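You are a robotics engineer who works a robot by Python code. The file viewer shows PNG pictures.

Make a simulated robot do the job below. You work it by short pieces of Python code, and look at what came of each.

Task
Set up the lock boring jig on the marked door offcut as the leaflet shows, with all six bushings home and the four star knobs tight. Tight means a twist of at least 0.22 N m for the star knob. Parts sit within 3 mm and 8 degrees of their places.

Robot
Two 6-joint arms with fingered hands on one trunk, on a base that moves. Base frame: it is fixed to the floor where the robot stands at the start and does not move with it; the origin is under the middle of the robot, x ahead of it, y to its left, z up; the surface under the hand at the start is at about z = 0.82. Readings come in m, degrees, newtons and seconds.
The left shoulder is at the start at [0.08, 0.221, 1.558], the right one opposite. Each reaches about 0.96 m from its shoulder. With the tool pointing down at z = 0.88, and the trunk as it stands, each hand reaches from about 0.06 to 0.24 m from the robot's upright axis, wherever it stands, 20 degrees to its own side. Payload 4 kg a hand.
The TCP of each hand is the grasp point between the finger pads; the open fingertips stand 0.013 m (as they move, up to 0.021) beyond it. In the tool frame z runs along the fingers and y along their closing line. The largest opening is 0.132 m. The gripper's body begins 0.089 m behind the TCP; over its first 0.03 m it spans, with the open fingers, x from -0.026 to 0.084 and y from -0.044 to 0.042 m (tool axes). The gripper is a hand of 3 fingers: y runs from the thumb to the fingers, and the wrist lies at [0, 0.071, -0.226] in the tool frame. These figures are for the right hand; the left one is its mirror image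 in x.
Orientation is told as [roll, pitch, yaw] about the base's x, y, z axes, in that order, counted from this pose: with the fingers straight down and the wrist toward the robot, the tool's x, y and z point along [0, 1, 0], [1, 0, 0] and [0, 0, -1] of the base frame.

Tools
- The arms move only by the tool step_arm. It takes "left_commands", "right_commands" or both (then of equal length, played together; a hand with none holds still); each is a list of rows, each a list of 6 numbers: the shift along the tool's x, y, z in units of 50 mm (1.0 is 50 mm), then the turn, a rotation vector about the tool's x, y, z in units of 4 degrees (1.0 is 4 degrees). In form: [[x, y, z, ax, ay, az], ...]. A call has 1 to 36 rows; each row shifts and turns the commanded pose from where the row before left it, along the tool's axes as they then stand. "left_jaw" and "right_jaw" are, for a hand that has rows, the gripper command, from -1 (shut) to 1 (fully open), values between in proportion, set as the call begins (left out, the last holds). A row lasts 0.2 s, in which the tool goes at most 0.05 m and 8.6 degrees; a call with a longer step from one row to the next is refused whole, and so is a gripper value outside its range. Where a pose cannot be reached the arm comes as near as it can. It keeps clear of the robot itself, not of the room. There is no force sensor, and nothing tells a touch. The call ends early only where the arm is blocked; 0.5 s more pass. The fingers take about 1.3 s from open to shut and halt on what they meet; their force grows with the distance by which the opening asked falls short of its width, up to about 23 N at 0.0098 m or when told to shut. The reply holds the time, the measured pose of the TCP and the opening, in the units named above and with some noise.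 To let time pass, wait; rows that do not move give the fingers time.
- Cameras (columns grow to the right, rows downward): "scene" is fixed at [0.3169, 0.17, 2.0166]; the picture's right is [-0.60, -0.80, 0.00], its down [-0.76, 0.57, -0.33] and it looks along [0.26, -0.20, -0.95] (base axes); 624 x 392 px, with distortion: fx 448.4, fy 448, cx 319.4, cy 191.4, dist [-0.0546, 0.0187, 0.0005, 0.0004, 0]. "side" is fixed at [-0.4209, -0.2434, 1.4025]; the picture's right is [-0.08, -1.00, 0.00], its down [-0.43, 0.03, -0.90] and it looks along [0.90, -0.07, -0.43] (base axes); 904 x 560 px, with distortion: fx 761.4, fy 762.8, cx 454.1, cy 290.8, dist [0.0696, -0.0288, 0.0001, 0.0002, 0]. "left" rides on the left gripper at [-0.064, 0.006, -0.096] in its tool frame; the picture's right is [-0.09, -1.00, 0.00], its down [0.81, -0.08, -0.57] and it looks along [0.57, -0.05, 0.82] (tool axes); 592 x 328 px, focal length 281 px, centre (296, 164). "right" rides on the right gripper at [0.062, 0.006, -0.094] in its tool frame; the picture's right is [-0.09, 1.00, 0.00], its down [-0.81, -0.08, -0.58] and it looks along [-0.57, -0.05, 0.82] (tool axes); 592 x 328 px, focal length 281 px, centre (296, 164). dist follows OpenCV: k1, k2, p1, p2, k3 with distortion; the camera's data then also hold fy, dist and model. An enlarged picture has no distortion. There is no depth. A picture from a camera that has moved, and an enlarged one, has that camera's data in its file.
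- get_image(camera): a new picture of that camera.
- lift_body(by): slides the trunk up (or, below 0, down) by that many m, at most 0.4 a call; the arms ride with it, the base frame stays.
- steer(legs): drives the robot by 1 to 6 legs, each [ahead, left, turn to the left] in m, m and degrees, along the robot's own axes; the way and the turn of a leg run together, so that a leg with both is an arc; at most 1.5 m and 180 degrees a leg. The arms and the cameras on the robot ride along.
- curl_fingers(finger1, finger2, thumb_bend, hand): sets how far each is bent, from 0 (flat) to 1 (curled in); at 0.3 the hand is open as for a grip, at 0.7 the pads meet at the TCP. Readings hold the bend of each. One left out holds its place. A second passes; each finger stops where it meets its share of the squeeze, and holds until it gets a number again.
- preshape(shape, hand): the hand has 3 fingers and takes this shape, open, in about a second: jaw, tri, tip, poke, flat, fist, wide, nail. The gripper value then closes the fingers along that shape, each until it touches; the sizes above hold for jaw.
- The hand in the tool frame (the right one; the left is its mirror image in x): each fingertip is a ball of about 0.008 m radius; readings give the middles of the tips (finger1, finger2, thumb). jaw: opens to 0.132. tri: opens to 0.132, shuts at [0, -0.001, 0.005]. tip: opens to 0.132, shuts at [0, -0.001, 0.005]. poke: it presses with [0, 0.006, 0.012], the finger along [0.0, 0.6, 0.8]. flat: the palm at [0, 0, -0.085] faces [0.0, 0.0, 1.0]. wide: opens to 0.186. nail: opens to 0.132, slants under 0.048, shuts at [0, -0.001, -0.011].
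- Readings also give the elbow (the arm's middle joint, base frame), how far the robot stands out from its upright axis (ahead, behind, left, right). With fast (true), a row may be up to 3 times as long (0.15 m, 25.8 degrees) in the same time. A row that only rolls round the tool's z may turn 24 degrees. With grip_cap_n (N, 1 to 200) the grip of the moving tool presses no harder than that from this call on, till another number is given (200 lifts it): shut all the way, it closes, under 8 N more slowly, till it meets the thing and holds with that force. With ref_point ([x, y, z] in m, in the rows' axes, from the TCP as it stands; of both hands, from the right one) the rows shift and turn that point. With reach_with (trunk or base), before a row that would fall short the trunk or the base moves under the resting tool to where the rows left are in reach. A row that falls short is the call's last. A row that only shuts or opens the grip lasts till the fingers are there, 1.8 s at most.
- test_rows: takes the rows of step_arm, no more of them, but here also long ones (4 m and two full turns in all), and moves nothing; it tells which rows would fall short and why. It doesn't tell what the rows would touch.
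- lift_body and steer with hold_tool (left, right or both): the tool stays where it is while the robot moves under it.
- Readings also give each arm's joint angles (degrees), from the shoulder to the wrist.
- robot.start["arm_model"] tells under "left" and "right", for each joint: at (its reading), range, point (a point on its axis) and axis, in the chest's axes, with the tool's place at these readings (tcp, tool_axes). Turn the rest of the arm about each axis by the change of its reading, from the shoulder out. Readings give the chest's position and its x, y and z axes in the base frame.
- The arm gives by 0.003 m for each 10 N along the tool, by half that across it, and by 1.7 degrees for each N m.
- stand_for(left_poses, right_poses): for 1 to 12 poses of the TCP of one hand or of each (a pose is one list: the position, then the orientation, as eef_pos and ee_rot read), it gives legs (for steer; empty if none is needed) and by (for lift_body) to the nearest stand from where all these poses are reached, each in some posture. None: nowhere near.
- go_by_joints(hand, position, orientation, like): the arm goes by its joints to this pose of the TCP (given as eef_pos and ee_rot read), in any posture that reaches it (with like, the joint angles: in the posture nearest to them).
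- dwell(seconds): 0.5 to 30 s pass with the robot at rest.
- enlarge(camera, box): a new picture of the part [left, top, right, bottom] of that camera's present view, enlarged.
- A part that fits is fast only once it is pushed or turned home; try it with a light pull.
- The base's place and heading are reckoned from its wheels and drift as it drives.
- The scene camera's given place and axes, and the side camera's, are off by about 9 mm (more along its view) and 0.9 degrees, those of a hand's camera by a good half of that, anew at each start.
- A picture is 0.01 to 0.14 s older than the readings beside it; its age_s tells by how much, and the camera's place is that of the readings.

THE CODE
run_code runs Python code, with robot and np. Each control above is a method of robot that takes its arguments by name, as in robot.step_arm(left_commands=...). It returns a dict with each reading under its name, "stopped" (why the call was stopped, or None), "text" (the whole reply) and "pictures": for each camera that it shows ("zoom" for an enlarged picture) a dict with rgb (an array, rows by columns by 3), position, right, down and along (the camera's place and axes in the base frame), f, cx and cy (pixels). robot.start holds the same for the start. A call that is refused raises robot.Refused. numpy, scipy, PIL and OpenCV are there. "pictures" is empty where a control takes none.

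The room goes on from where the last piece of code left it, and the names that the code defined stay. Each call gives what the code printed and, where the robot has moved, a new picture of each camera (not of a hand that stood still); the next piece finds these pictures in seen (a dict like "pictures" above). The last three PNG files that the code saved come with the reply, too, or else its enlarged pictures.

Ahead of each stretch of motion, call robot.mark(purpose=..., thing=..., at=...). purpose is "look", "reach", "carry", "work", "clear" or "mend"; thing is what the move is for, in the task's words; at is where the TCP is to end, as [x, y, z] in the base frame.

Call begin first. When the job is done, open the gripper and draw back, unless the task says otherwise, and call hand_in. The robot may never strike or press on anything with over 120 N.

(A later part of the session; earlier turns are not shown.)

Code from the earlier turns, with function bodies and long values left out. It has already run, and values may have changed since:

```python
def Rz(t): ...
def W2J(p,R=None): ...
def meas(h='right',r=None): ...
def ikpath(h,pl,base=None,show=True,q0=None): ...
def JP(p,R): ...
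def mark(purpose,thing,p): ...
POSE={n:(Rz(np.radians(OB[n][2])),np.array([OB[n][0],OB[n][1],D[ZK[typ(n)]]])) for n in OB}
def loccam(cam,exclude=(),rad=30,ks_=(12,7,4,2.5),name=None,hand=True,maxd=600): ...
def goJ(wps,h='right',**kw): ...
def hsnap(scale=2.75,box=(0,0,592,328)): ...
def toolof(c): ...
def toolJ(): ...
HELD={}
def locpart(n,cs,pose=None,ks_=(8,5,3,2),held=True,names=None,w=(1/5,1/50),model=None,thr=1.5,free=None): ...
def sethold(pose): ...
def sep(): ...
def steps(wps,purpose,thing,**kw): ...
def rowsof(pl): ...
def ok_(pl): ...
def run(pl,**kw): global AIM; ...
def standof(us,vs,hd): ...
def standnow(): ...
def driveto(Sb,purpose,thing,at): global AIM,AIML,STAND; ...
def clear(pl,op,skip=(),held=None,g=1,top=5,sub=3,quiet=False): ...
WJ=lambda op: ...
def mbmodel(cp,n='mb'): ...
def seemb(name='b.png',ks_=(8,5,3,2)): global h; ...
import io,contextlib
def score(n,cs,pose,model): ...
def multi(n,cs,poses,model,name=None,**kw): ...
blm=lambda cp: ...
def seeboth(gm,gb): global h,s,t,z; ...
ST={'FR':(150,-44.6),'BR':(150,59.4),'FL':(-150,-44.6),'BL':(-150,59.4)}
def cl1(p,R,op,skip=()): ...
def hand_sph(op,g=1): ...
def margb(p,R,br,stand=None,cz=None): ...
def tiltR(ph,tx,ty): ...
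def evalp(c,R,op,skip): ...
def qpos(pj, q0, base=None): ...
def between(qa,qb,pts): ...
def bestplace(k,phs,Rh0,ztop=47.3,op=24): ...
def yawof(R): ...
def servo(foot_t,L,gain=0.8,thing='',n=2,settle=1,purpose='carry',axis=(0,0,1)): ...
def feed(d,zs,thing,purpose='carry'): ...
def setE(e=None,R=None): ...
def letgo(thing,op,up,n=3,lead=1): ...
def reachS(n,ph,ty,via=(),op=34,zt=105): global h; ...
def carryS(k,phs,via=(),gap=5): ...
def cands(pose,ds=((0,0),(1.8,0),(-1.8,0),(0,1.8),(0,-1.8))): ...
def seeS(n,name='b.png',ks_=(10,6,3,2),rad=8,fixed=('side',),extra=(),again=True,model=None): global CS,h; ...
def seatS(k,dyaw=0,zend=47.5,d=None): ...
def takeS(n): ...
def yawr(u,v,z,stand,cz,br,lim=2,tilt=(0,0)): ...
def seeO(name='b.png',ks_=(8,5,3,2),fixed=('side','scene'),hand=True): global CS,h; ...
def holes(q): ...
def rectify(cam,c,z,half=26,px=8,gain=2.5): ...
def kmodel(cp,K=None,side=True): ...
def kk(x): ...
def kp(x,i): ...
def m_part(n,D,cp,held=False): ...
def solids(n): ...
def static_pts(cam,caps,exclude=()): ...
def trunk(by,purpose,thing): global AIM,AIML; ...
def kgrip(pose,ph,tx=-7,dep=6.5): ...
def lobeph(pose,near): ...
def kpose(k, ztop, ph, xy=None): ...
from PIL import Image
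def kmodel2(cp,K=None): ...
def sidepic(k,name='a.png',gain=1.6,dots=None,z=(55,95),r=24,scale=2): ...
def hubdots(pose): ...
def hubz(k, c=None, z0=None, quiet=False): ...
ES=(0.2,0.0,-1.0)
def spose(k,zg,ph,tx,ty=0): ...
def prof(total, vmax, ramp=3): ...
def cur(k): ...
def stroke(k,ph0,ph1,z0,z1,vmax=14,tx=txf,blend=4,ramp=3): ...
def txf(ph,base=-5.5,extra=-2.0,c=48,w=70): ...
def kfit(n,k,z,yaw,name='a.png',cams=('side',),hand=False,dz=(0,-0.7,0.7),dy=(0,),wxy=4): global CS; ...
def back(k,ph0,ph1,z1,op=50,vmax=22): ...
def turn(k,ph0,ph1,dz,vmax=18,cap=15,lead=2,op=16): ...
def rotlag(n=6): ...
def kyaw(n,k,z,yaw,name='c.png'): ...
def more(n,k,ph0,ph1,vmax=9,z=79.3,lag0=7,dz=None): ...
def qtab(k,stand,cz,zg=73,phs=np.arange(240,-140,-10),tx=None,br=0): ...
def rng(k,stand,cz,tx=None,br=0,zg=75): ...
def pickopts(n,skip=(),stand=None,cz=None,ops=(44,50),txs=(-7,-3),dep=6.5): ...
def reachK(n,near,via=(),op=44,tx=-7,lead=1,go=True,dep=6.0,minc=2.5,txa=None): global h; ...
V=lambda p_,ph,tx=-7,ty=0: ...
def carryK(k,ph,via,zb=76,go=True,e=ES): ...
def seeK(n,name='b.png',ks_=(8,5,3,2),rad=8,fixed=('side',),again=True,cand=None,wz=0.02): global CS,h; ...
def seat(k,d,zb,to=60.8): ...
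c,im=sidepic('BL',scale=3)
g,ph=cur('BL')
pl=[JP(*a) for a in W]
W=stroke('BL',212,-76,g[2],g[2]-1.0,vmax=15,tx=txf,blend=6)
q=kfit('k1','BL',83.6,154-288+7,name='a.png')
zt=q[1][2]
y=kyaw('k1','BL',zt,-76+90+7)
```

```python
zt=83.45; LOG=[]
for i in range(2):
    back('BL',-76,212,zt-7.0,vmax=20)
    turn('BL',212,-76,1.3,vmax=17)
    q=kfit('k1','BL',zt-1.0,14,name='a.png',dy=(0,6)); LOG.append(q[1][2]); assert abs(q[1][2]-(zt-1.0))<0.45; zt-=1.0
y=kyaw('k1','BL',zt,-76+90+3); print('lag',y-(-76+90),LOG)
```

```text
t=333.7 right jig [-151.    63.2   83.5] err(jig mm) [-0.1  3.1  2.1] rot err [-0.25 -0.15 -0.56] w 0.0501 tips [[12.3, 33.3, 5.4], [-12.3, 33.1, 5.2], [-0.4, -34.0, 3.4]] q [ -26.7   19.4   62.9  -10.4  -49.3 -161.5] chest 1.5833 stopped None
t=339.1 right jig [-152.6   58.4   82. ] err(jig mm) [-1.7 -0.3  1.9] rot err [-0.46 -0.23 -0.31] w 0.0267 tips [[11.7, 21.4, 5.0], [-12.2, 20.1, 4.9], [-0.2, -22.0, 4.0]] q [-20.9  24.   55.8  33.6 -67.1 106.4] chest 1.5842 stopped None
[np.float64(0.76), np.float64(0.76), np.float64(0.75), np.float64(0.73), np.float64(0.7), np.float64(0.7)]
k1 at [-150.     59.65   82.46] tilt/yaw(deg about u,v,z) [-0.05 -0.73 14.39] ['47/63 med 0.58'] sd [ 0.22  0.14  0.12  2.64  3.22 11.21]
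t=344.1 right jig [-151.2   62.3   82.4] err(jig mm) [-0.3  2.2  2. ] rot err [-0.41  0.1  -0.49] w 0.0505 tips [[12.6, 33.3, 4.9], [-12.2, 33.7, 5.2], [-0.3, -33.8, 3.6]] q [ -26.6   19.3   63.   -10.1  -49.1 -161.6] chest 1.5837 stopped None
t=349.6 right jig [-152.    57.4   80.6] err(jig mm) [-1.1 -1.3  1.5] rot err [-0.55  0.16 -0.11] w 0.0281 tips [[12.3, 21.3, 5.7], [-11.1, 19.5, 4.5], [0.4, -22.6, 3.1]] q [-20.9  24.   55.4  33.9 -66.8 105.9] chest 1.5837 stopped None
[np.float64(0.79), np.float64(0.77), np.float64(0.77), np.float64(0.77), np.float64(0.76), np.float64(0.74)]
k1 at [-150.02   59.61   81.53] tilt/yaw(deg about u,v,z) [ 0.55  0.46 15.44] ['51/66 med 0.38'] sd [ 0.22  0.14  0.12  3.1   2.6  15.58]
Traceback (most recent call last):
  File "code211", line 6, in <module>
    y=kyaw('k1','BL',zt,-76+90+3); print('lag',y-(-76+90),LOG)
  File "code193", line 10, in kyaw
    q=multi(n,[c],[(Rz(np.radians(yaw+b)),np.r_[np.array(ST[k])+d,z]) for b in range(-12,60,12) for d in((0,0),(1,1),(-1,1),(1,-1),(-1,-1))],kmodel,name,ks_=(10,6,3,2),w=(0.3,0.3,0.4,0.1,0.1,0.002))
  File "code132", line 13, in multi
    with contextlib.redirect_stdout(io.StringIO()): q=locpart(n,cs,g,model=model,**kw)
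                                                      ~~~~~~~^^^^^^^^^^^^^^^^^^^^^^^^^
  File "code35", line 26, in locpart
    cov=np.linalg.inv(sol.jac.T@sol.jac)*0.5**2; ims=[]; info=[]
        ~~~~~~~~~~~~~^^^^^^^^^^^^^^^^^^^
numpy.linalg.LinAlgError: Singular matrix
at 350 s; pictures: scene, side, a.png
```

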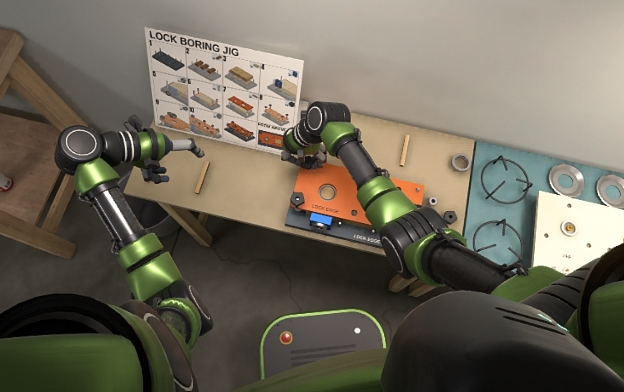

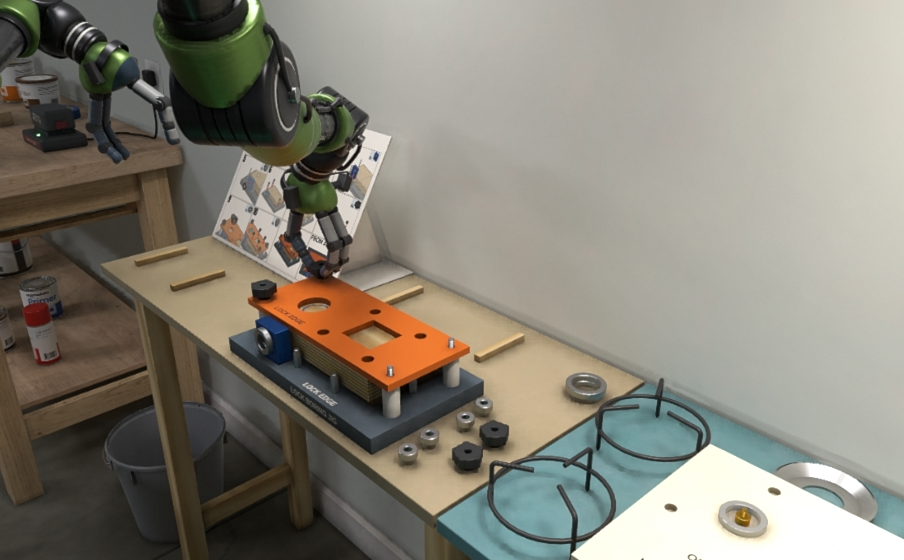

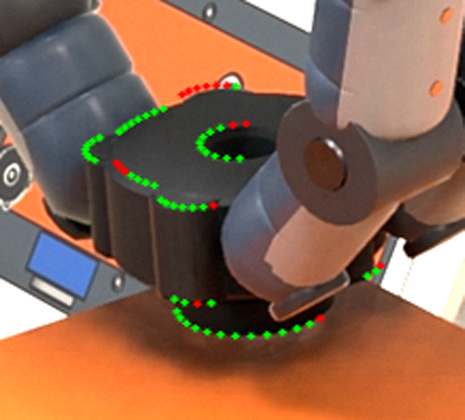

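```python
def multi(n,cs,poses,model,name=None,**kw):
    res_=[]
    for g in poses:
        try:
            with contextlib.redirect_stdout(io.StringIO()): q=locpart(n,cs,g,model=model,**kw)
            res_.append((score(n,cs,q,model),q))
        except np.linalg.LinAlgError: pass
    res_.sort(key=lambda a:-a[0]); print([round(float(a[0]),2) for a in res_]); kw['ks_']=(2,); return locpart(n,cs,res_[0][1],model=model,names=name,**kw)
for i in range(2):
    back('BL',-76,212,zt-7.2,vmax=20)
    turn('BL',212,-76,1.3,vmax=17)
    q=kfit('k1','BL',zt-1.0,16,name='a.png',dy=(0,6)); LOG.append(q[1][2]); assert abs(q[1][2]-(zt-1.0))<0.45; zt-=1.0
y=kyaw('k1','BL',zt,-76+90+3); print('lag',y-(-76+90),LOG)
```

```text
.4]\nright_elbow: [0.3118, -0.0569, 1.2433]\nright joints allow a turn about the tool's z of: [80.0, 0.0]\ntrunk travel left (down, up): [-0.836, 0.004]\nrobot x, y, heading: [0.2035, 0.1942, -32.8]\nstands out: [0.646, 0.29, 0.49, 0.315]\nchest position: [0.2084, 0.1911, 1.5837]\nchest axes: [[0.8421, -0.5393, -0.0025], [0.5393, 0.8421, -0.001], [0.0026, -0.0005, 1.0]]", 'time': 354.6, 'left_eef_pos': [0.8021, 0.1636, 1.0901], 'left_ee_rot': [-0.3, 18.2, 76.0], 'left_width': 0.0807, 'left_shape': 'jaw', 'left_bend': [0.46, 0.46, 0.45], 'left_fingertips': [[-0.0121, 0.0484, 0.0054], [0.0118, 0.0472, 0.0058], [0.0006, -0.0498, 0.005]], 'left_joint angles': [27.9, 10.0, 0.0, 96.9, 61.0, -106.3, 99.6], 'left_elbow': [0.4931, 0.3224, 1.2185], 'right_eef_pos': [0.6923, -0.1065, 0.9247], 'right_ee_rot': [0.0, -5.8, 160.0], 'right_width': 0.0497, 'right_shape': 'wide', 'right_bend': [0.55, 0.55, 0.55], 'right_fingertips': [[0.0119, 0.0325, 0.0058], [-0.0127, 0.0332, 0.0056], [0.0004, -0.0345, 0.0032]], 'right_joint angles': [-26.7, 19.4, 0.0, 62.6, -10.4, -48.8, -161.4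], 'right_elbow': [0.3118, -0.0569, 1.2433], "right joints allow a turn about the tool's z of": [80.0, 0.0], 'trunk travel left (down, up)': [-0.836, 0.004], 'robot x, y, heading': [0.2035, 0.1942, -32.8], 'stands out': [0.646, 0.29, 0.49, 0.315], 'chest position': [0.2084, 0.1911, 1.5837], 'chest axes': [[0.8421, -0.5393, -0.0025], [0.5393, 0.8421, -0.001], [0.0026, -0.0005, 1.0]]}, {'stopped': None, 'text': "time: 360.0\nleft_eef_pos: [0.802, 0.1637, 1.0902]\nleft_ee_rot: [-0.3, 18.2, 76.0]\nleft_width: 0.0807\nleft_shape: jaw\nleft_bend: [0.46, 0.46, 0.45]\nleft_fingertips: [[-0.0121, 0.0484, 0.0054], [0.0118, 0.0472, 0.0058], [0.0006, -0.0498, 0.005]]\nleft_joint angles: [27.9, 10.0, 0.0, 96.9, 61.0, -106.3, 99.7]\nleft_elbow: [0.4931, 0.3224, 1.2185]\nright_eef_pos: [0.6909, -0.1037, 0.9229]\nright_ee_rot: [-0.3, -5.3, -127.6]\nright_width: 0.0256\nright_shape: wide\nright_bend: [0.63, 0.63, 0.62]\nright_fingertips: [[0.0122, 0.0197, 0.0049], [-0.0115, 0.0197, 0.0045], [0.0004, -0.0208, 0.0041]]\nright_joint angles: [-20.9, 24.0, 0.0, 55.2, 34.0, -66.6, 105.7]\nright_elbow: [0.3381, -0.0727, 1.2558]\nright joints allow a turn about the tool's z of: [50.0, -50.0]\ntrunk travel left (down, up): [-0.836, 0.004]\nrobot x, y, heading: [0.2035, 0.1942, -32.8]\nstands out: [0.659, 0.29, 0.49, 0.312]\nchest position: [0.2084, 0.1913, 1.5837]\nchest axes: [[0.842, -0.5394, -0.0024], [0.5394, 0.842, -0.0011], [0.0026, -0.0003, 1.0]]", 'time': 360.0, 'left_eef_pos': [0.802, 0.1637, 1.0902], 'left_ee_rot': [-0.3, 18.2, 76.0], 'left_width': 0.0807, 'left_shape': 'jaw', 'left_bend': [0.46, 0.46, 0.45], 'left_fingertips': [[-0.0121, 0.0484, 0.0054], [0.0118, 0.0472, 0.0058], [0.0006, -0.0498, 0.005]], 'left_joint angles': [27.9, 10.0, 0.0, 96.9, 61.0, -106.3, 99.7], 'left_elbow':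 [0.4931, 0.3224, 1.2185], 'right_eef_pos': [0.6909, -0.1037, 0.9229], 'right_ee_rot': [-0.3, -5.3, -127.6], 'right_width': 0.0256, 'right_shape': 'wide', 'right_bend': [0.63, 0.63, 0.62], 'right_fingertips': [[0.0122, 0.0197, 0.0049], [-0.0115, 0.0197, 0.0045], [0.0004, -0.0208, 0.0041]], 'right_joint angles': [-20.9, 24.0, 0.0, 55.2, 34.0, -66.6, 105.7], 'right_elbow': [0.3381, -0.0727, 1.2558], "right joints allow a turn about the tool's z of": [50.0, -50.0], 'trunk travel left (down, up)': [-0.836, 0.004], 'robot x, y, heading': [0.2035, 0.1942, -32.8], 'stands out': [0.659, 0.29, 0.49, 0.312], 'chest position': [0.2084, 0.1913, 1.5837], 'chest axes': [[0.842, -0.5394, -0.0024], [0.5394, 0.842, -0.0011], [0.0026, -0.0003, 1.0]]}, np.float64(80.59522306186524), {'stopped': None, 'text': "time: 365.0\nleft_eef_pos: [0.802, 0.1636, 1.0901]\nleft_ee_rot: [-0.3, 18.2, 76.0]\nleft_width: 0.0807\nleft_shape: jaw\nleft_bend: [0.46, 0.46, 0.45]\nleft_fingertips: [[-0.0121, 0.0484, 0.0054], [0.0118, 0.0472, 0.0058], [0.0006, -0.0498, 0.005]]\nleft_joint angles: [27.9, 10.0, 0.0, 96.9, 61.0, -106.3, 99.6]\nleft_elbow: [0.4931, 0.3224, 1.2185]\nright_eef_pos: [0.6921, -0.1067, 0.9223]\nright_ee_rot: [-0.4, -5.6, 160.1]\nright_width: 0.0495\nright_shape: wide\nright_bend: [0.55, 0.55, 0.55]\nright_fingertips: [[0.0122, 0.0333, 0.0057], [-0.0124, 0.0336, 0.0056], [-0.0004, -0.0341, 0.0036]]\nright_joint angles: [-26.5, 19.5, 0.0, 62.1, -10.0, -48.1, -161.6]\nright_elbow: [0.3131, -0.0551, 1.2429]\nright joints allow a turn about the tool's z of: [80.0, 0.0]\ntrunk travel left (down, up): [-0.836, 0.004]\nrobot x, y, heading: [0.2035, 0.1942, -32.8]\nstands out: [0.646, 0.29, 0.49, 0.315]\nchest position: [0.2083, 0.1911, 1.5837]\nchest axes: [[0.8421, -0.5393, -0.0024], [0.5393, 0.8421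, -0.0009], [0.0025, -0.0005, 1.0]]", 'time': 365.0, 'left_eef_pos': [0.802, 0.1636, 1.0901], 'left_ee_rot': [-0.3, 18.2, 76.0], 'left_width': 0.0807, 'left_shape': 'jaw', 'left_bend': [0.46, 0.46, 0.45], 'left_fingertips': [[-0.0121, 0.0484, 0.0054], [0.0118, 0.0472, 0.0058], [0.0006, -0.0498, 0.005]], 'left_joint angles': [27.9, 10.0, 0.0, 96.9, 61.0, -106.3, 99.6], 'left_elbow': [0.4931, 0.3224, 1.2185], 'right_eef_pos': [0.6921, -0.1067, 0.9223], 'right_ee_rot': [-0.4, -5.6, 160.1], 'right_width': 0.0495, 'right_shape': 'wide', 'right_bend': [0.55, 0.55, 0.55], 'right_fingertips': [[0.0122, 0.0333, 0.0057], [-0.0124, 0.0336, 0.0056], [-0.0004, -0.0341, 0.0036]], 'right_joint angles': [-26.5, 19.5, 0.0, 62.1, -10.0, -48.1, -161.6], 'right_elbow': [0.3131, -0.0551, 1.2429], "right joints allow a turn about the tool's z of": [80.0, 0.0], 'trunk travel left (down, up)': [-0.836, 0.004], 'robot x, y, heading': [0.2035, 0.1942, -32.8], 'stands out': [0.646, 0.29, 0.49, 0.315], 'chest position': [0.2083, 0.1911, 1.5837], 'chest axes': [[0.8421, -0.5393, -0.0024], [0.5393, 0.8421, -0.0009], [0.0025, -0.0005, 1.0]]}, {'stopped': None, 'text': "time: 370.4\nleft_eef_pos: [0.8026, 0.1638, 1.0899]\nleft_ee_rot: [-0.3, 18.2, 76.0]\nleft_width: 0.0807\nleft_shape: jaw\nleft_bend: [0.46, 0.46, 0.45]\nleft_fingertips: [[-0.0121, 0.0484, 0.0054], [0.0118, 0.0472, 0.0058], [0.0006, -0.0498, 0.005]]\nleft_joint angles: [27.9, 10.0, 0.0, 97.0, 61.0, -106.3, 99.6]\nleft_elbow: [0.4924, 0.3248, 1.2174]\nright_eef_pos: [0.6907, -0.1042, 0.92]\nright_ee_rot: [-0.7, -5.4, -127.6]\nright_width: 0.026\nright_shape: wide\nright_bend: [0.63, 0.63, 0.61]\nright_fingertips: [[0.012, 0.0202, 0.0048], [-0.0124, 0.018, 0.0053], [-0.0005, -0.0218, 0.0039]]\nright_joint angles: [-20.8, 24.2, 0.0, 54.6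, 34.0, -66.7, 105.5]\nright_elbow: [0.3358, -0.0762, 1.2581]\nright joints allow a turn about the tool's z of: [50.0, -50.0]\ntrunk travel left (down, up): [-0.836, 0.004]\nrobot x, y, heading: [0.2036, 0.1942, -32.8]\nstands out: [0.659, 0.29, 0.49, 0.311]\nchest position: [0.2102, 0.1902, 1.5827]\nchest axes: [[0.8421, -0.5393, -0.0031], [0.5393, 0.8421, -0.0015], [0.0035, -0.0004, 1.0]]", 'time': 370.4, 'left_eef_pos': [0.8026, 0.1638, 1.0899], 'left_ee_rot': [-0.3, 18.2, 76.0], 'left_width': 0.0807, 'left_shape': 'jaw', 'left_bend': [0.46, 0.46, 0.45], 'left_fingertips': [[-0.0121, 0.0484, 0.0054], [0.0118, 0.0472, 0.0058], [0.0006, -0.0498, 0.005]], 'left_joint angles': [27.9, 10.0, 0.0, 97.0, 61.0, -106.3, 99.6], 'left_elbow': [0.4924, 0.3248, 1.2174], 'right_eef_pos': [0.6907, -0.1042, 0.92], 'right_ee_rot': [-0.7, -5.4, -127.6], 'right_width': 0.026, 'right_shape': 'wide', 'right_bend': [0.63, 0.63, 0.61], 'right_fingertips': [[0.012, 0.0202, 0.0048], [-0.0124, 0.018, 0.0053], [-0.0005, -0.0218, 0.0039]], 'right_joint angles': [-20.8, 24.2, 0.0, 54.6, 34.0, -66.7, 105.5], 'right_elbow': [0.3358, -0.0762, 1.2581], "right joints allow a turn about the tool's z of": [50.0, -50.0], 'trunk travel left (down, up)': [-0.836, 0.004], 'robot x, y, heading': [0.2036, 0.1942, -32.8], 'stands out': [0.659, 0.29, 0.49, 0.311], 'chest position': [0.2102, 0.1902, 1.5827], 'chest axes': [[0.8421, -0.5393, -0.0031], [0.5393, 0.8421, -0.0015], [0.0035, -0.0004, 1.0]]}, np.float64(79.52925238489013)]
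at 370 s; pictures: scene, side, a.png, c.png
```

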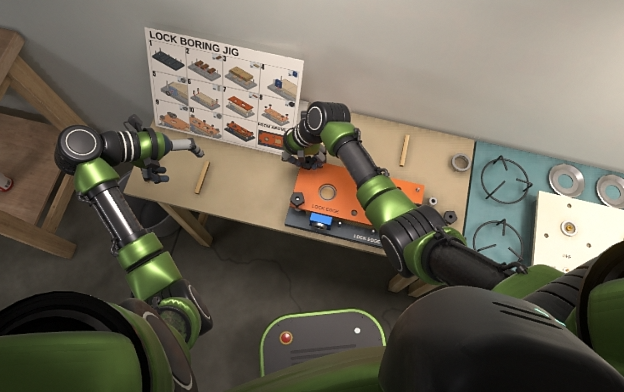

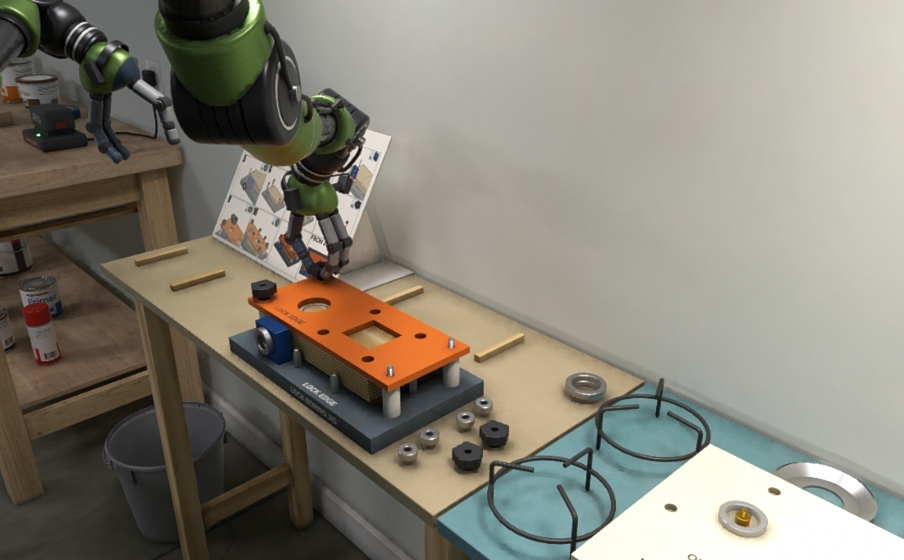

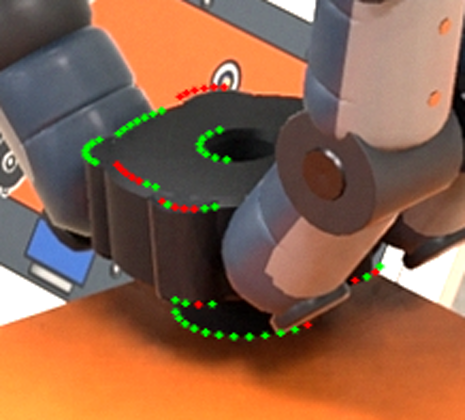

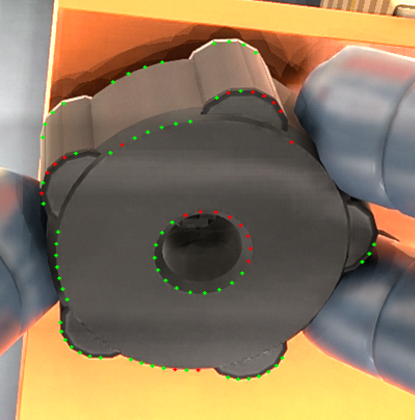

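```python
LOG[:]=[a for a in LOG if isinstance(a,dict)]; print('lag',y-14)
back('BL',-76,-6,zt-7.0,vmax=20)
turn('BL',-6,-86,0.3,vmax=10,cap=200,op=10)
y=kyaw('k1','BL',79.3,-86+90+5); print('lag',y-4)
```

```text
lag -2.4388123614147545
t=373.2 right jig [-149.1   60.2   78.1] err(jig mm) [0.6 2.  0.7] rot err [-0.3   0.03 -0.16] w 0.0495 tips [[12.2, 33.0, 4.5], [-11.8, 33.3, 4.6], [0.1, -33.7, 5.0]] q [-22.   38.4  30.4  23.9 -92.8  43.1] chest 1.5839 stopped None
t=376.8 right jig [-150.7   60.1   77.7] err(jig mm) [0.4 1.1 0.6] rot err [-0.3   0.03  0.01] w 0.0277 tips [[12.0, 19.1, 4.8], [-12.1, 19.4, 5.1], [0.6, -20.3, 3.1]] q [-21.3  22.7  56.8  31.6 -61.3 115.2] chest 1.5839 stopped None
knob yaw 12.8 lag 3.8 score 0.62 [-150.1   61.    79.1]
lag 8.807164463365652
at 377 s; pictures: scene, right, side, c.png
```

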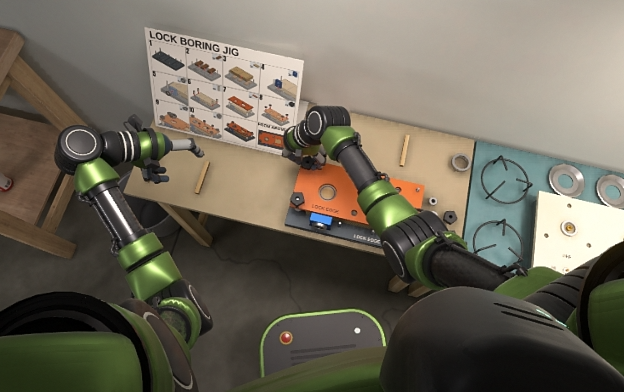

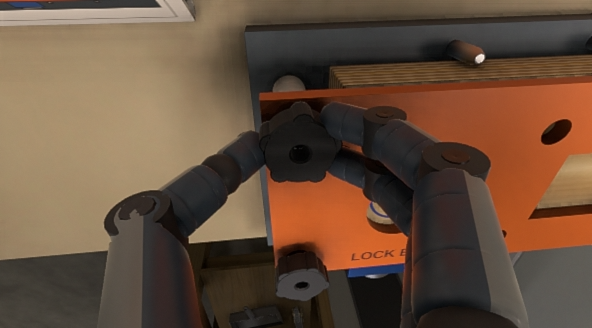

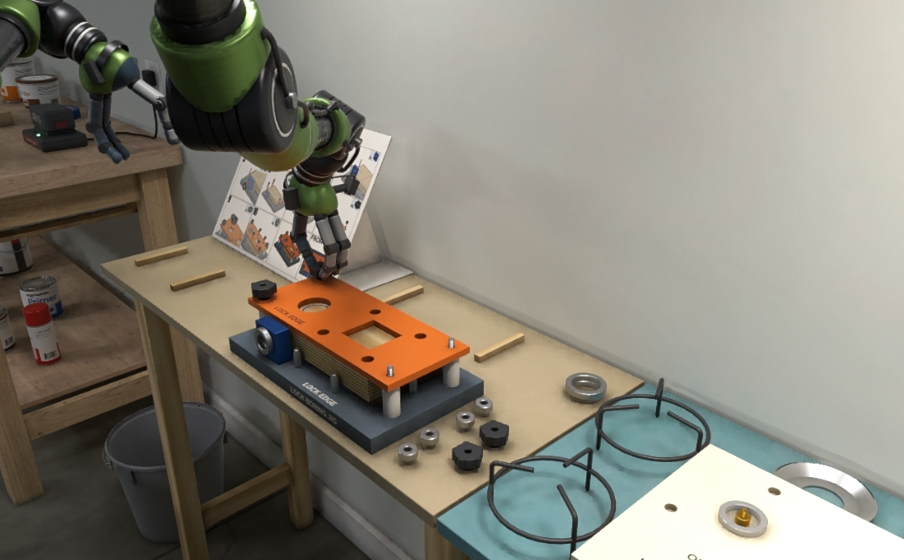

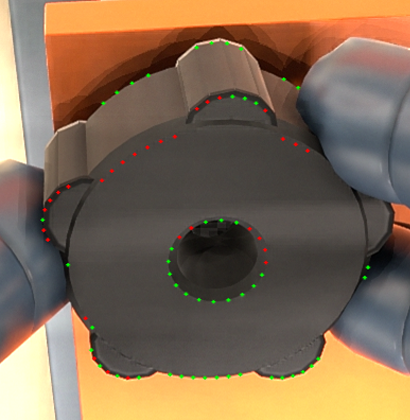

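```python
y2=more('k1','BL',-86,-112,vmax=7,lag0=12); print(y-y2)
```

```text
t=379.0 right jig [-150.7   60.1   77.5] err(jig mm) [0.5 0.6 0.5] rot err [-0.31  0.03  0.61] w 0.0277 tips [[12.2, 18.1, 5.1], [-12.1, 19.4, 5.1], [0.0, -21.6, 3.5]] q [-23.1  19.9  61.1  19.3 -51.1 145.3] chest 1.584 stopped None
knob yaw -10.8 lag -0.8 score 0.78 [-149.6   60.2   80.1]
lag behind the hand 11.2
23.64211337799039
at 379 s; pictures: scene, right, side, c.png
```

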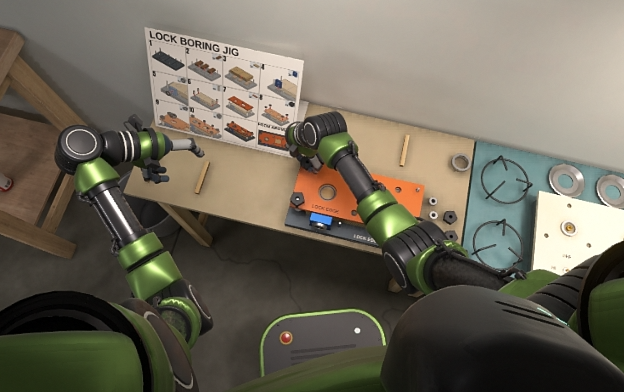

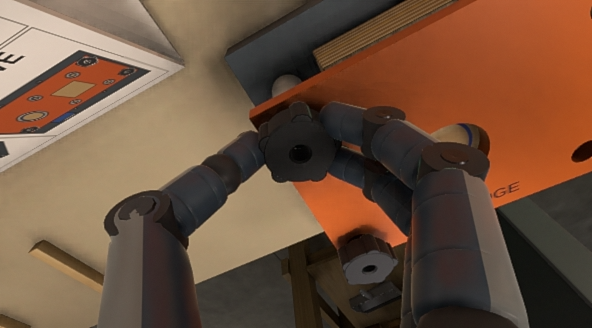

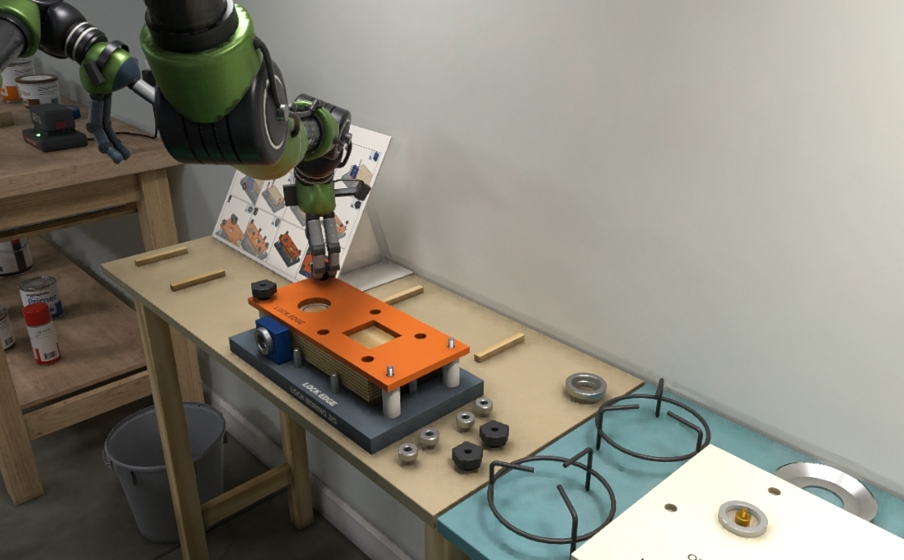

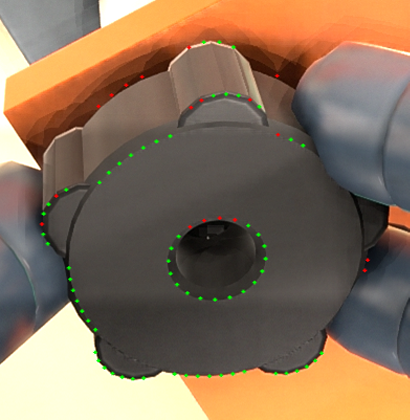

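```python
y3=more('k1','BL',-112,-123,vmax=5,lag0=13); print(y2-y3)
q=kfit('k1','BL',79.2,y3+3,name='a.png')
```

```text
t=380.2 right jig [-150.7   60.6   77.6] err(jig mm) [0.5 0.9 0.6] rot err [-0.17  0.11  1.02] w 0.0277 tips [[12.2, 18.1, 5.1], [-12.1, 19.4, 5.1], [0.2, -21.1, 4.1]] q [-24.   19.3  61.9  11.8 -48.2 159.7] chest 1.584 stopped None
knob yaw -19.8 lag 0.2 score 0.82 [-151.1   60.3   78.4]
lag behind the hand 13.2
8.98646072829536
[0.8, 0.75, 0.73]
k1 at [-150.02   59.36   78.95] tilt/yaw(deg about u,v,z) [  0.05   0.03 -13.62] ['8/10 med 0.48'] sd [ 0.25  0.25  0.18  3.43  3.34 42.35]
at 380 s; pictures: scene, right, side, c.png, a.png
```

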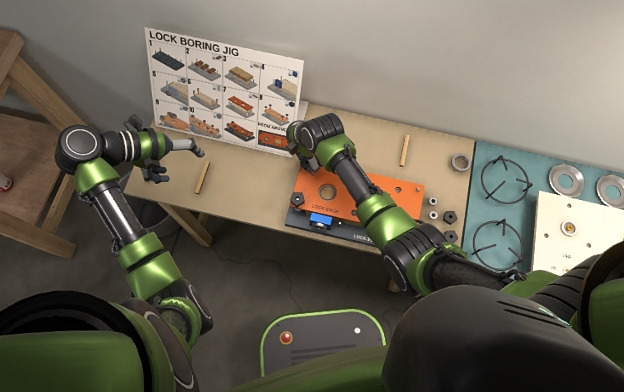

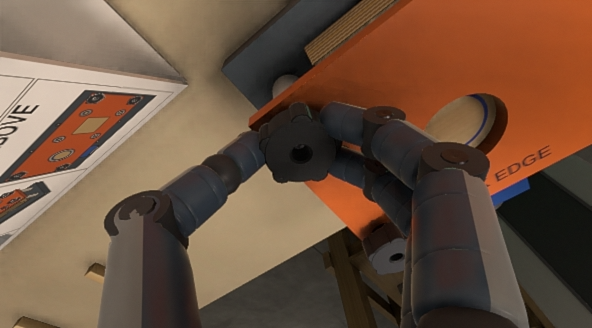

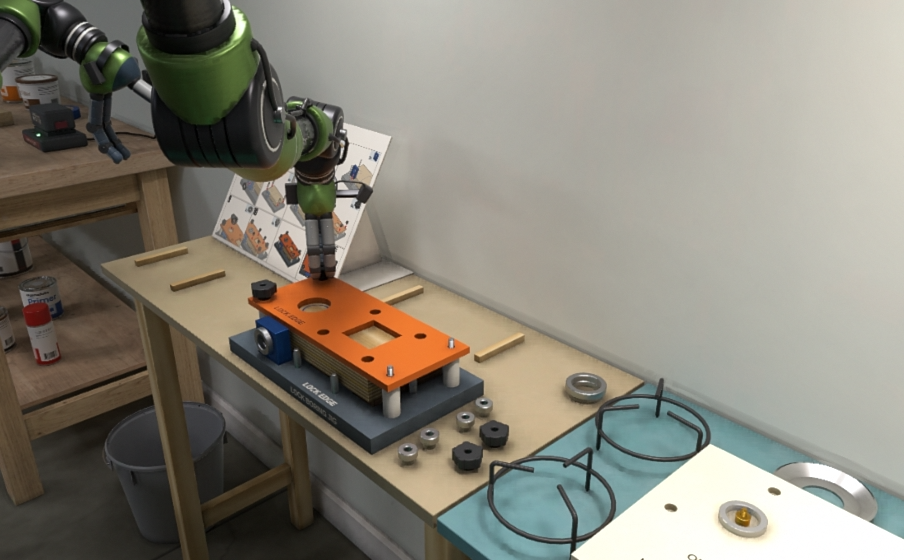

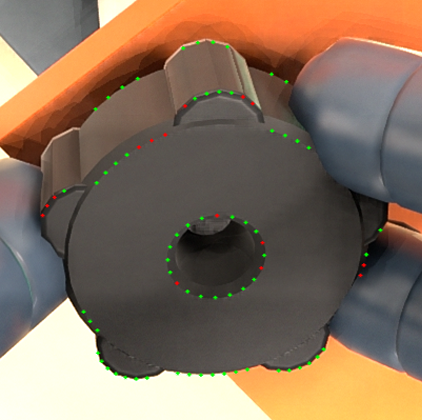

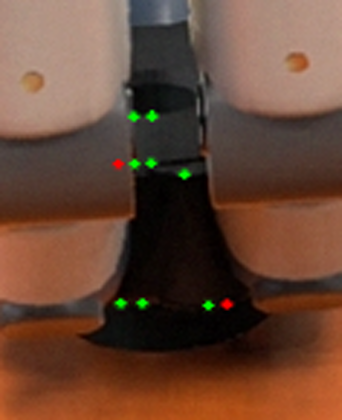

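```python
POSE['k1']=(Rz(np.radians(-18)),np.r_[ST['BL'],79.25]); st=standnow(); print(st)
def shoulder(st): off=Rz(np.radians(st[2]+90))@np.array([76.3,-221,0]); return np.array(st[:2])+off[:2]
print(shoulder(st))
Ro,oo=POSE['o']; HO={'L':oo+Ro@[-80,-10,0]}
for nm,(a,b) in {'s1':(0,-49),'s2':(0,41),'s3':(100,-49),'s4':(100,41)}.items(): HO[nm]=oo+Ro@[a,b,0]
print(HO)
for sh in[(227,-490),(300,-475),(380,-440),(120,-495)]:
    s_=standof(*sh,18.9); print('shoulder',sh,np.round(s_))
    rng('FR',s_,1.584,zg=78); rng('BR',s_,1.584,zg=72); rng('BR',s_,1.555,zg=72)
    for cz in(1.584,1.555,1.52):
        print(cz,'lb pick',[(ph,round(margb((270,200,-2),tiltR(ph,-4,0),0,s_,cz))) for ph in(-240,-210,-180,-150,-120,-90)],'place',[(ph,round(margb(HO['L']+[0,0,12],tiltR(ph,-4,0),0,s_,cz))) for ph in(-240,-210,-180,-150,-120,-90)])
Image.fromarray(np.zeros((8,8,3),np.uint8)).save('a.png')
```

```text
(np.float64(42.33763644486016), np.float64(-469.27816104713736), np.float64(18.89069300800772))
[ 226.731 -325.536]
{'L': array([-80.3169,  -2.5521,  57.239 ]), 's1': array([ -0.1864, -41.2832,  57.2429]), 's2': array([-0.4887, 48.7163, 57.2806]), 's3': array([ 99.813 , -40.9472,  57.2682]), 's4': array([99.5107, 49.0523, 57.3059])}
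shoulder (227, -490) [  43. -634.   19.]
FR cz 1.584 ph range 178 -138 q5 min -115.4 at 8 q5 max -53 q1 4.0 15.0 q2 4.0 19.0 q3 63.0 83.0 nan 0
BR cz 1.584 ph range 178 -138 q5 min -84.3 at 68 q5 max -45 q1 6.0 16.0 q2 22.0 47.0 q3 13.0 57.0 nan 58
BR cz 1.555 ph range 176 -138 q5 min -100.7 at 24 q5 max -51 q1 6.0 16.0 q2 21.0 47.0 q3 20.0 64.0 nan 0
1.584 lb pick [(-240, -99), (-210, -99), (-180, -99), (-150, -99), (-120, -99), (-90, -99)] place [(-240, -99), (-210, 8), (-180, 14), (-150, -4), (-120, 15), (-90, 10)]
1.555 lb pick [(-240, -99), (-210, -99), (-180, -99), (-150, -99), (-120, -99), (-90, -99)] place [(-240, 6), (-210, 14), (-180, 18), (-150, -5), (-120, 19), (-90, 15)]
1.52 lb pick [(-240, -99), (-210, -99), (-180, -99), (-150, -99), (-120, -99), (-90, -99)] place [(-240, 13), (-210, 19), (-180, 23), (-150, -5), (-120, 23), (-90, 20)]
shoulder (300, -475) [ 116. -619.   19.]
FR cz 1.584 ph range 188 -138 q5 min -115.0 at 18 q5 max -53 q1 -6.0 6.0 q2 5.0 20.0 q3 62.0 82.0 nan 0
BR cz 1.584 ph range 184 -138 q5 min -83.9 at 78 q5 max -45 q1 -1.0 8.0 q2 22.0 47.0 q3 13.0 57.0 nan 59
BR cz 1.555 ph range 184 -138 q5 min -100.8 at 30 q5 max -51 q1 -1.0 8.0 q2 21.0 46.0 q3 21.0 64.0 nan 0
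1.584 lb pick [(-240, -99), (-210, -99), (-180, -99), (-150, -99), (-120, -99), (-90, -99)] place [(-240, -99), (-210, -99), (-180, 4), (-150, 8), (-120, 7), (-90, -99)]
1.555 lb pick [(-240, -99), (-210, -99), (-180, -99), (-150, -99), (-120, -99), (-90, -99)] place [(-240, -99), (-210, 2), (-180, 11), (-150, 6), (-120, 14), (-90, 9)]
1.52 lb pick [(-240, -99), (-210, -99), (-180, -99), (-150, -99), (-120, -99), (-90, -99)] place [(-240, -99), (-210, 11), (-180, 17), (-150, 5), (-120, 18), (-90, 15)]
shoulder (380, -440) [ 196. -584.   19.]
FR cz 1.584 ph range 198 -138 q5 min -114.7 at 30 q5 max -53 q1 -17.0 -5.0 q2 5.0 20.0 q3 62.0 82.0 nan 0
BR cz 1.584 ph range 194 -138 q5 min -87.4 at 78 q5 max -46 q1 -11.0 -1.0 q2 21.0 47.0 q3 14.0 59.0 nan 49
BR cz 1.555 ph range 192 -138 q5 min -103.6 at 28 q5 max -51 q1 -11.0 -1.0 q2 20.0 42.0 q3 28.0 66.0 nan 0
1.584 lb pick [(-240, -99), (-210, -99), (-180, -99), (-150, -99), (-120, -99), (-90, -99)] place [(-240, -99), (-210, -99), (-180, -99), (-150, -99), (-120, -99), (-90, -99)]
1.555 lb pick [(-240, -99), (-210, -99), (-180, -99), (-150, -99), (-120, -99), (-90, -99)] place [(-240, -99), (-210, -99), (-180, -99), (-150, 5), (-120, 6), (-90, -99)]
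1.52 lb pick [(-240, -99), (-210, -99), (-180, -99), (-150, -99), (-120, -99), (-90, -99)] place [(-240, -99), (-210, -99), (-180, 8), (-150, 13), (-120, 13), (-90, 9)]
shoulder (120, -495) [ -64. -639.   19.]
FR cz 1.584 ph range 164 -138 q5 min -115.7 at -6 q5 max -53 q1 17.0 29.0 q2 4.0 19.0 q3 63.0 83.0 nan 0
BR cz 1.584 ph range 166 -138 q5 min -84.1 at 58 q5 max -45 q1 18.0 27.0 q2 22.0 45.0 q3 17.0 57.0 nan 60
BR cz 1.555 ph range 166 -138 q5 min -100.2 at 18 q5 max -51 q1 18.0 27.0 q2 21.0 49.0 q3 16.0 64.0 nan 0
1.584 lb pick [(-240, -99), (-210, -99), (-180, -99), (-150, -99), (-120, -99), (-90, -99)] place [(-240, 15), (-210, 20), (-180, 22), (-150, 4), (-120, 21), (-90, 17)]
1.555 lb pick [(-240, -99), (-210, -99), (-180, -99), (-150, -99), (-120, -99), (-90, -99)] place [(-240, 19), (-210, 23), (-180, 23), (-150, 3), (-120, 25), (-90, 21)]
1.52 lb pick [(-240, -99), (-210, -99), (-180, -99), (-150, -99), (-120, -99), (-90, -99)] place [(-240, 23), (-210, 27), (-180, 21), (-150, 2), (-120, 28), (-90, 25)]
at 380 s; pictures: a.png
```

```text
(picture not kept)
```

```python
import types
fs=[(k,v) for k,v in globals().items() if isinstance(v,types.FunctionType) and v.__code__.co_filename.startswith('code')]
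print(' '.join('%s@%s'%(k,v.__code__.co_filename[4:]) for k,v in fs))
Image.fromarray(np.zeros((8,8,3),np.uint8)).save('a.png')
```

```text
zoom@1 Z@5 ray@6 proj@6 onz@6 tri@6 mosaic@23 rpy2R@9 R2rpy@9 corr@9 grp@9 unpack@9 res@9 V@204 rotm@10 fk@10 Rz@11 Ry@11 Rx@11 ik@11 w2j@13 j2w@13 mm@13 vert@13 crop@13 jcam@14 ln@14 rect@14 circ@14 cyl@14 arc@14 cat@14 xf@14 smooth@14 measure@14 polymask@14 overlay@14 dcam@14 studs@14 pins@15 m_base@14 box_edges@15 m_part@173 m_obj@15 fit@15 unp@16 cached@16 mk@69 fixcam@17 line_tri@18 RJt@19 ikj@19 marg@66 best@19 J2W@20 W2J@20 meas@20 basepose@78 rv@20 path@20 torows@20 ikpath@20 JP@20 upd@21 report@21 run@56 test@21 mark@21 Rc@23 setcam@23 typ@24 m_at@24 solids@173 hit@24 grow@24 capsule_hit@24 handcaps@123 visible@24 static_pts@173 coarse@24 loccam@24 predcam@24 _old@15 pnp@25 tipsJ@26 balls@26 boxat@26 fsnap@26 segdist@27 seeclear@27 goJ@29 hsnap@31 addHE@56 drive@30 resync@30 vmask@32 allpts@32 toolof@33 sync@56 regeo@33 grip@33 toolJ@35 grab@35 heldpose@35 toolfor@35 desc@35 locpart@35 sheet@35 sethold@35 corners@35 fk2@37 probe@37 _old2@25 ok_@56 move@60 look@38 close_at@42 sep@46 steps@48 qof@50 ttips@52 cmdtips@52 truecmd@53 aim@53 edge@53 getaim@56 toaim@56 rowsof@56 standof@58 basemove@59 qik@62 qq@65 yawrange@66 _old3@39 camfromtool@70 inhand@70 f@58 intool@72 ttipsH@77 getaimH@77 standnow@78 endpose@77 restand@78 jpath@78 qnow@78 tipsof@78 run2@79 driveto@80 lsnap@81 loc_on@81 aimof@87 two@87 locw@89 shift2@90 both@90 wpose@94 rigid2@95 cur@186 sdf_scene@100 hand_sph@137 clear@100 toR@101 WJ@104 qaim@105 fromaim@105 jplan@105 _old4@68 bestrows@114 showp@114 optmid@115 hz@117 rings@117 _old5@107 toolax@121 mbmodel@123 _hc@24 seemb@124 score@132 multi@212 blm@132 seeboth@134 cl1@135 margb@137 tiltR@137 evalp@137 qpos@139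 between@139 seeS@149 bestplace@142 yawof@142 carryS@148 servo@144 feed@145 setE@147 letgo@147 reachS@147 takeS@153 cands@149 seatS@151 yawr@160 seeO@166 holes@167 rectify@171 kmodel@172 kk@172 kp@172 _old6@119 _sol@24 trunk@173 kgrip@173 lobeph@173 reachK@204 seeK@207 kpose@175 kmodel2@182 sidepic@182 hubdots@182 hubz@184 spose@186 prof@186 txf@187 stroke@186 kfit@188 back@189 turn@189 rotlag@193 kyaw@193 more@196 qtab@199 rng@199 pickopts@201 carryK@206 seat@208 shoulder@216
at 380 s; pictures: a.png
```

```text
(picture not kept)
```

```python
S2=standof(320,-478,18.9); print(S2)
POSE_k1=POSE['k1']
pickopts('k2',stand=S2,cz=1.584,ops=(42,44),dep=6); pickopts('k3',skip=('k2',),stand=S2,cz=1.584,ops=(42,44),dep=6)
Image.fromarray(np.zeros((8,8,3),np.uint8)).save('a.png')
```

```text
(np.float64(135.6300347076313), np.float64(-621.7720623003328), 18.9)
k2 -234 marg 19 [  6.  13.  56. -40. -60. -95.] [(-7, 42, 'pot2', -3.1), (-7, 44, 'pot2', -3.4), (-3, 42, 'pot2', -1.1), (-3, 44, 'pot2', -1.4)]
k2 -162 marg 14 [ 14.   8.  63.  14. -35. 158.] [(-7, 42, 'k3', -8.5), (-7, 44, 'k3', -9.3), (-3, 42, 'k3', -7.9), (-3, 44, 'k3', -8.1)]
k2 -90 marg 15 [ 20.  18.  49.  39. -72.  75.] [(-7, 42, 'b2', 1.5), (-7, 44, 'b2', 0.8), (-3, 42, 'b2', 3.4), (-3, 44, 'b2', 2.8)]
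k2 -18 marg -99 None [(-7, 42, 'k3', -3.1), (-7, 44, 'k3', -3.7), (-3, 42, 'k3', -3.9), (-3, 44, 'k3', -4.6)]
k2 54 marg 5 [  8.  30.  29. -24. -88. -36.] [(-7, 42, 'k3', 1.4), (-7, 44, 'k3', 1.1), (-3, 42, 'k3', 1.0), (-3, 44, 'k3', 0.7)]
k3 -234 marg 7 [  6.  28.  33. -43. -56. -86.] [(-7, 42, 'b3', -2.9), (-7, 44, 'b3', -3.7), (-3, 42, 'b3', -4.7), (-3, 44, 'b3', -5.2)]
k3 -162 marg 8 [ 13.  19.  48.  10. -30. 164.] [(-7, 42, 'table', 3.9), (-7, 44, 'table', 3.8), (-3, 42, 'table', 6.1), (-3, 44, 'table', 6.1)]
k3 -90 marg 1 [ 19.  35.  20.  44. -60.  70.] [(-7, 42, 'b3', -8.2), (-7, 44, 'b3', -8.4), (-3, 42, 'b3', -5.9), (-3, 44, 'b3', -6.7)]
k3 -18 marg -99 None [(-7, 42, 'table', 3.9), (-7, 44, 'table', 3.8), (-3, 42, 'table', 6.1), (-3, 44, 'table', 6.1)]
k3 54 marg -99 None [(-7, 42, 'b3', 2.6), (-7, 44, 'b3', 2.4), (-3, 42, 'b3', 1.9), (-3, 44, 'b3', 1.9)]
at 380 s; pictures: a.png
```

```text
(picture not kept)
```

```python
HELD.clear(); setE(); p,R=toolJ()
pl=[JP(p,R)]+goJ([(p+[0,0,26],R),V((-140,62,128),-100,-5)],ease=1.5); clear(pl[2:],44); ok_(pl); mark('clear','star knob',pl[-1][0]); run(pl,right_jaw=WJ(42))
p,R=toolJ(); st=standnow(); driveto(S2,'reach','star knob',p+[S2[0]-st[0],S2[1]-st[1],0])
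h=loccam(hsnap(),rad=40,name='a.png'); print(toolof(h)[0], W2J(*meas('right'))[0])
```

```text
clear [('k1', (16.1, 0.0, [0, -31, 4])), ('stud3', (32.6, 0.0, [0, -31, 4])), ('o', (36.5, 0.0, [0, -31, 4])), ('S4', (48.9, 0.0, [0, -31, 4])), ('w', (51.0, 0.0, [12, 30, 5]))]
t=383.7 right jig [-138.1   64.3  129.4] err(jig mm) [1.9 2.3 1.4] rot err [-0.29  0.05 -0.39] w 0.0425 tips [[12.4, 29.4, 4.1], [-11.1, 29.2, 5.4], [0.6, -30.4, 4.2]] q [-20.8  17.7  73.   24.4 -64.5 134.7] chest 1.5838 stopped None
leg [-0.173  -0.0397] 0.0013917305440322991 stopped None stand [ 140.1 -626.6   18.8] wanted [ 135.6 -621.8   18.9]
t=385.8 right jig [-41.9 -92.5 130.5] err(jig mm) [ 1.2 -1.4  2. ] rot err [-0.06  0.09 -0.44] w 0.0425 tips [[12.4, 29.4, 4.1], [-11.1, 29.2, 5.4], [0.6, -30.4, 4.2]] q [-20.8  17.6  73.1  24.3 -64.5 134.7] chest 1.5846 stopped None
t=385.8 left jig [-308.2 -235.8  248.1] err(jig mm) [-0.8 -1.9  0.3] rot err [ 0.11 -0.1  -0.  ] w 0.0807 tips [[-12.1, 48.4, 5.4], [11.8, 47.2, 5.8], [0.6, -49.8, 5.0]] q [  27.9    9.9   96.9   61.  -106.3   99.6] chest 1.5846 stopped None
loccam n 267 inl 165 med 0.6 sd [0.22 0.22 0.13 1.17 1.08 0.46]
[-42.6546 -92.1106 130.3697] [-41.8879 -92.5277 130.463 ]
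at 386 s; pictures: scene, right, left, side, a.png
```

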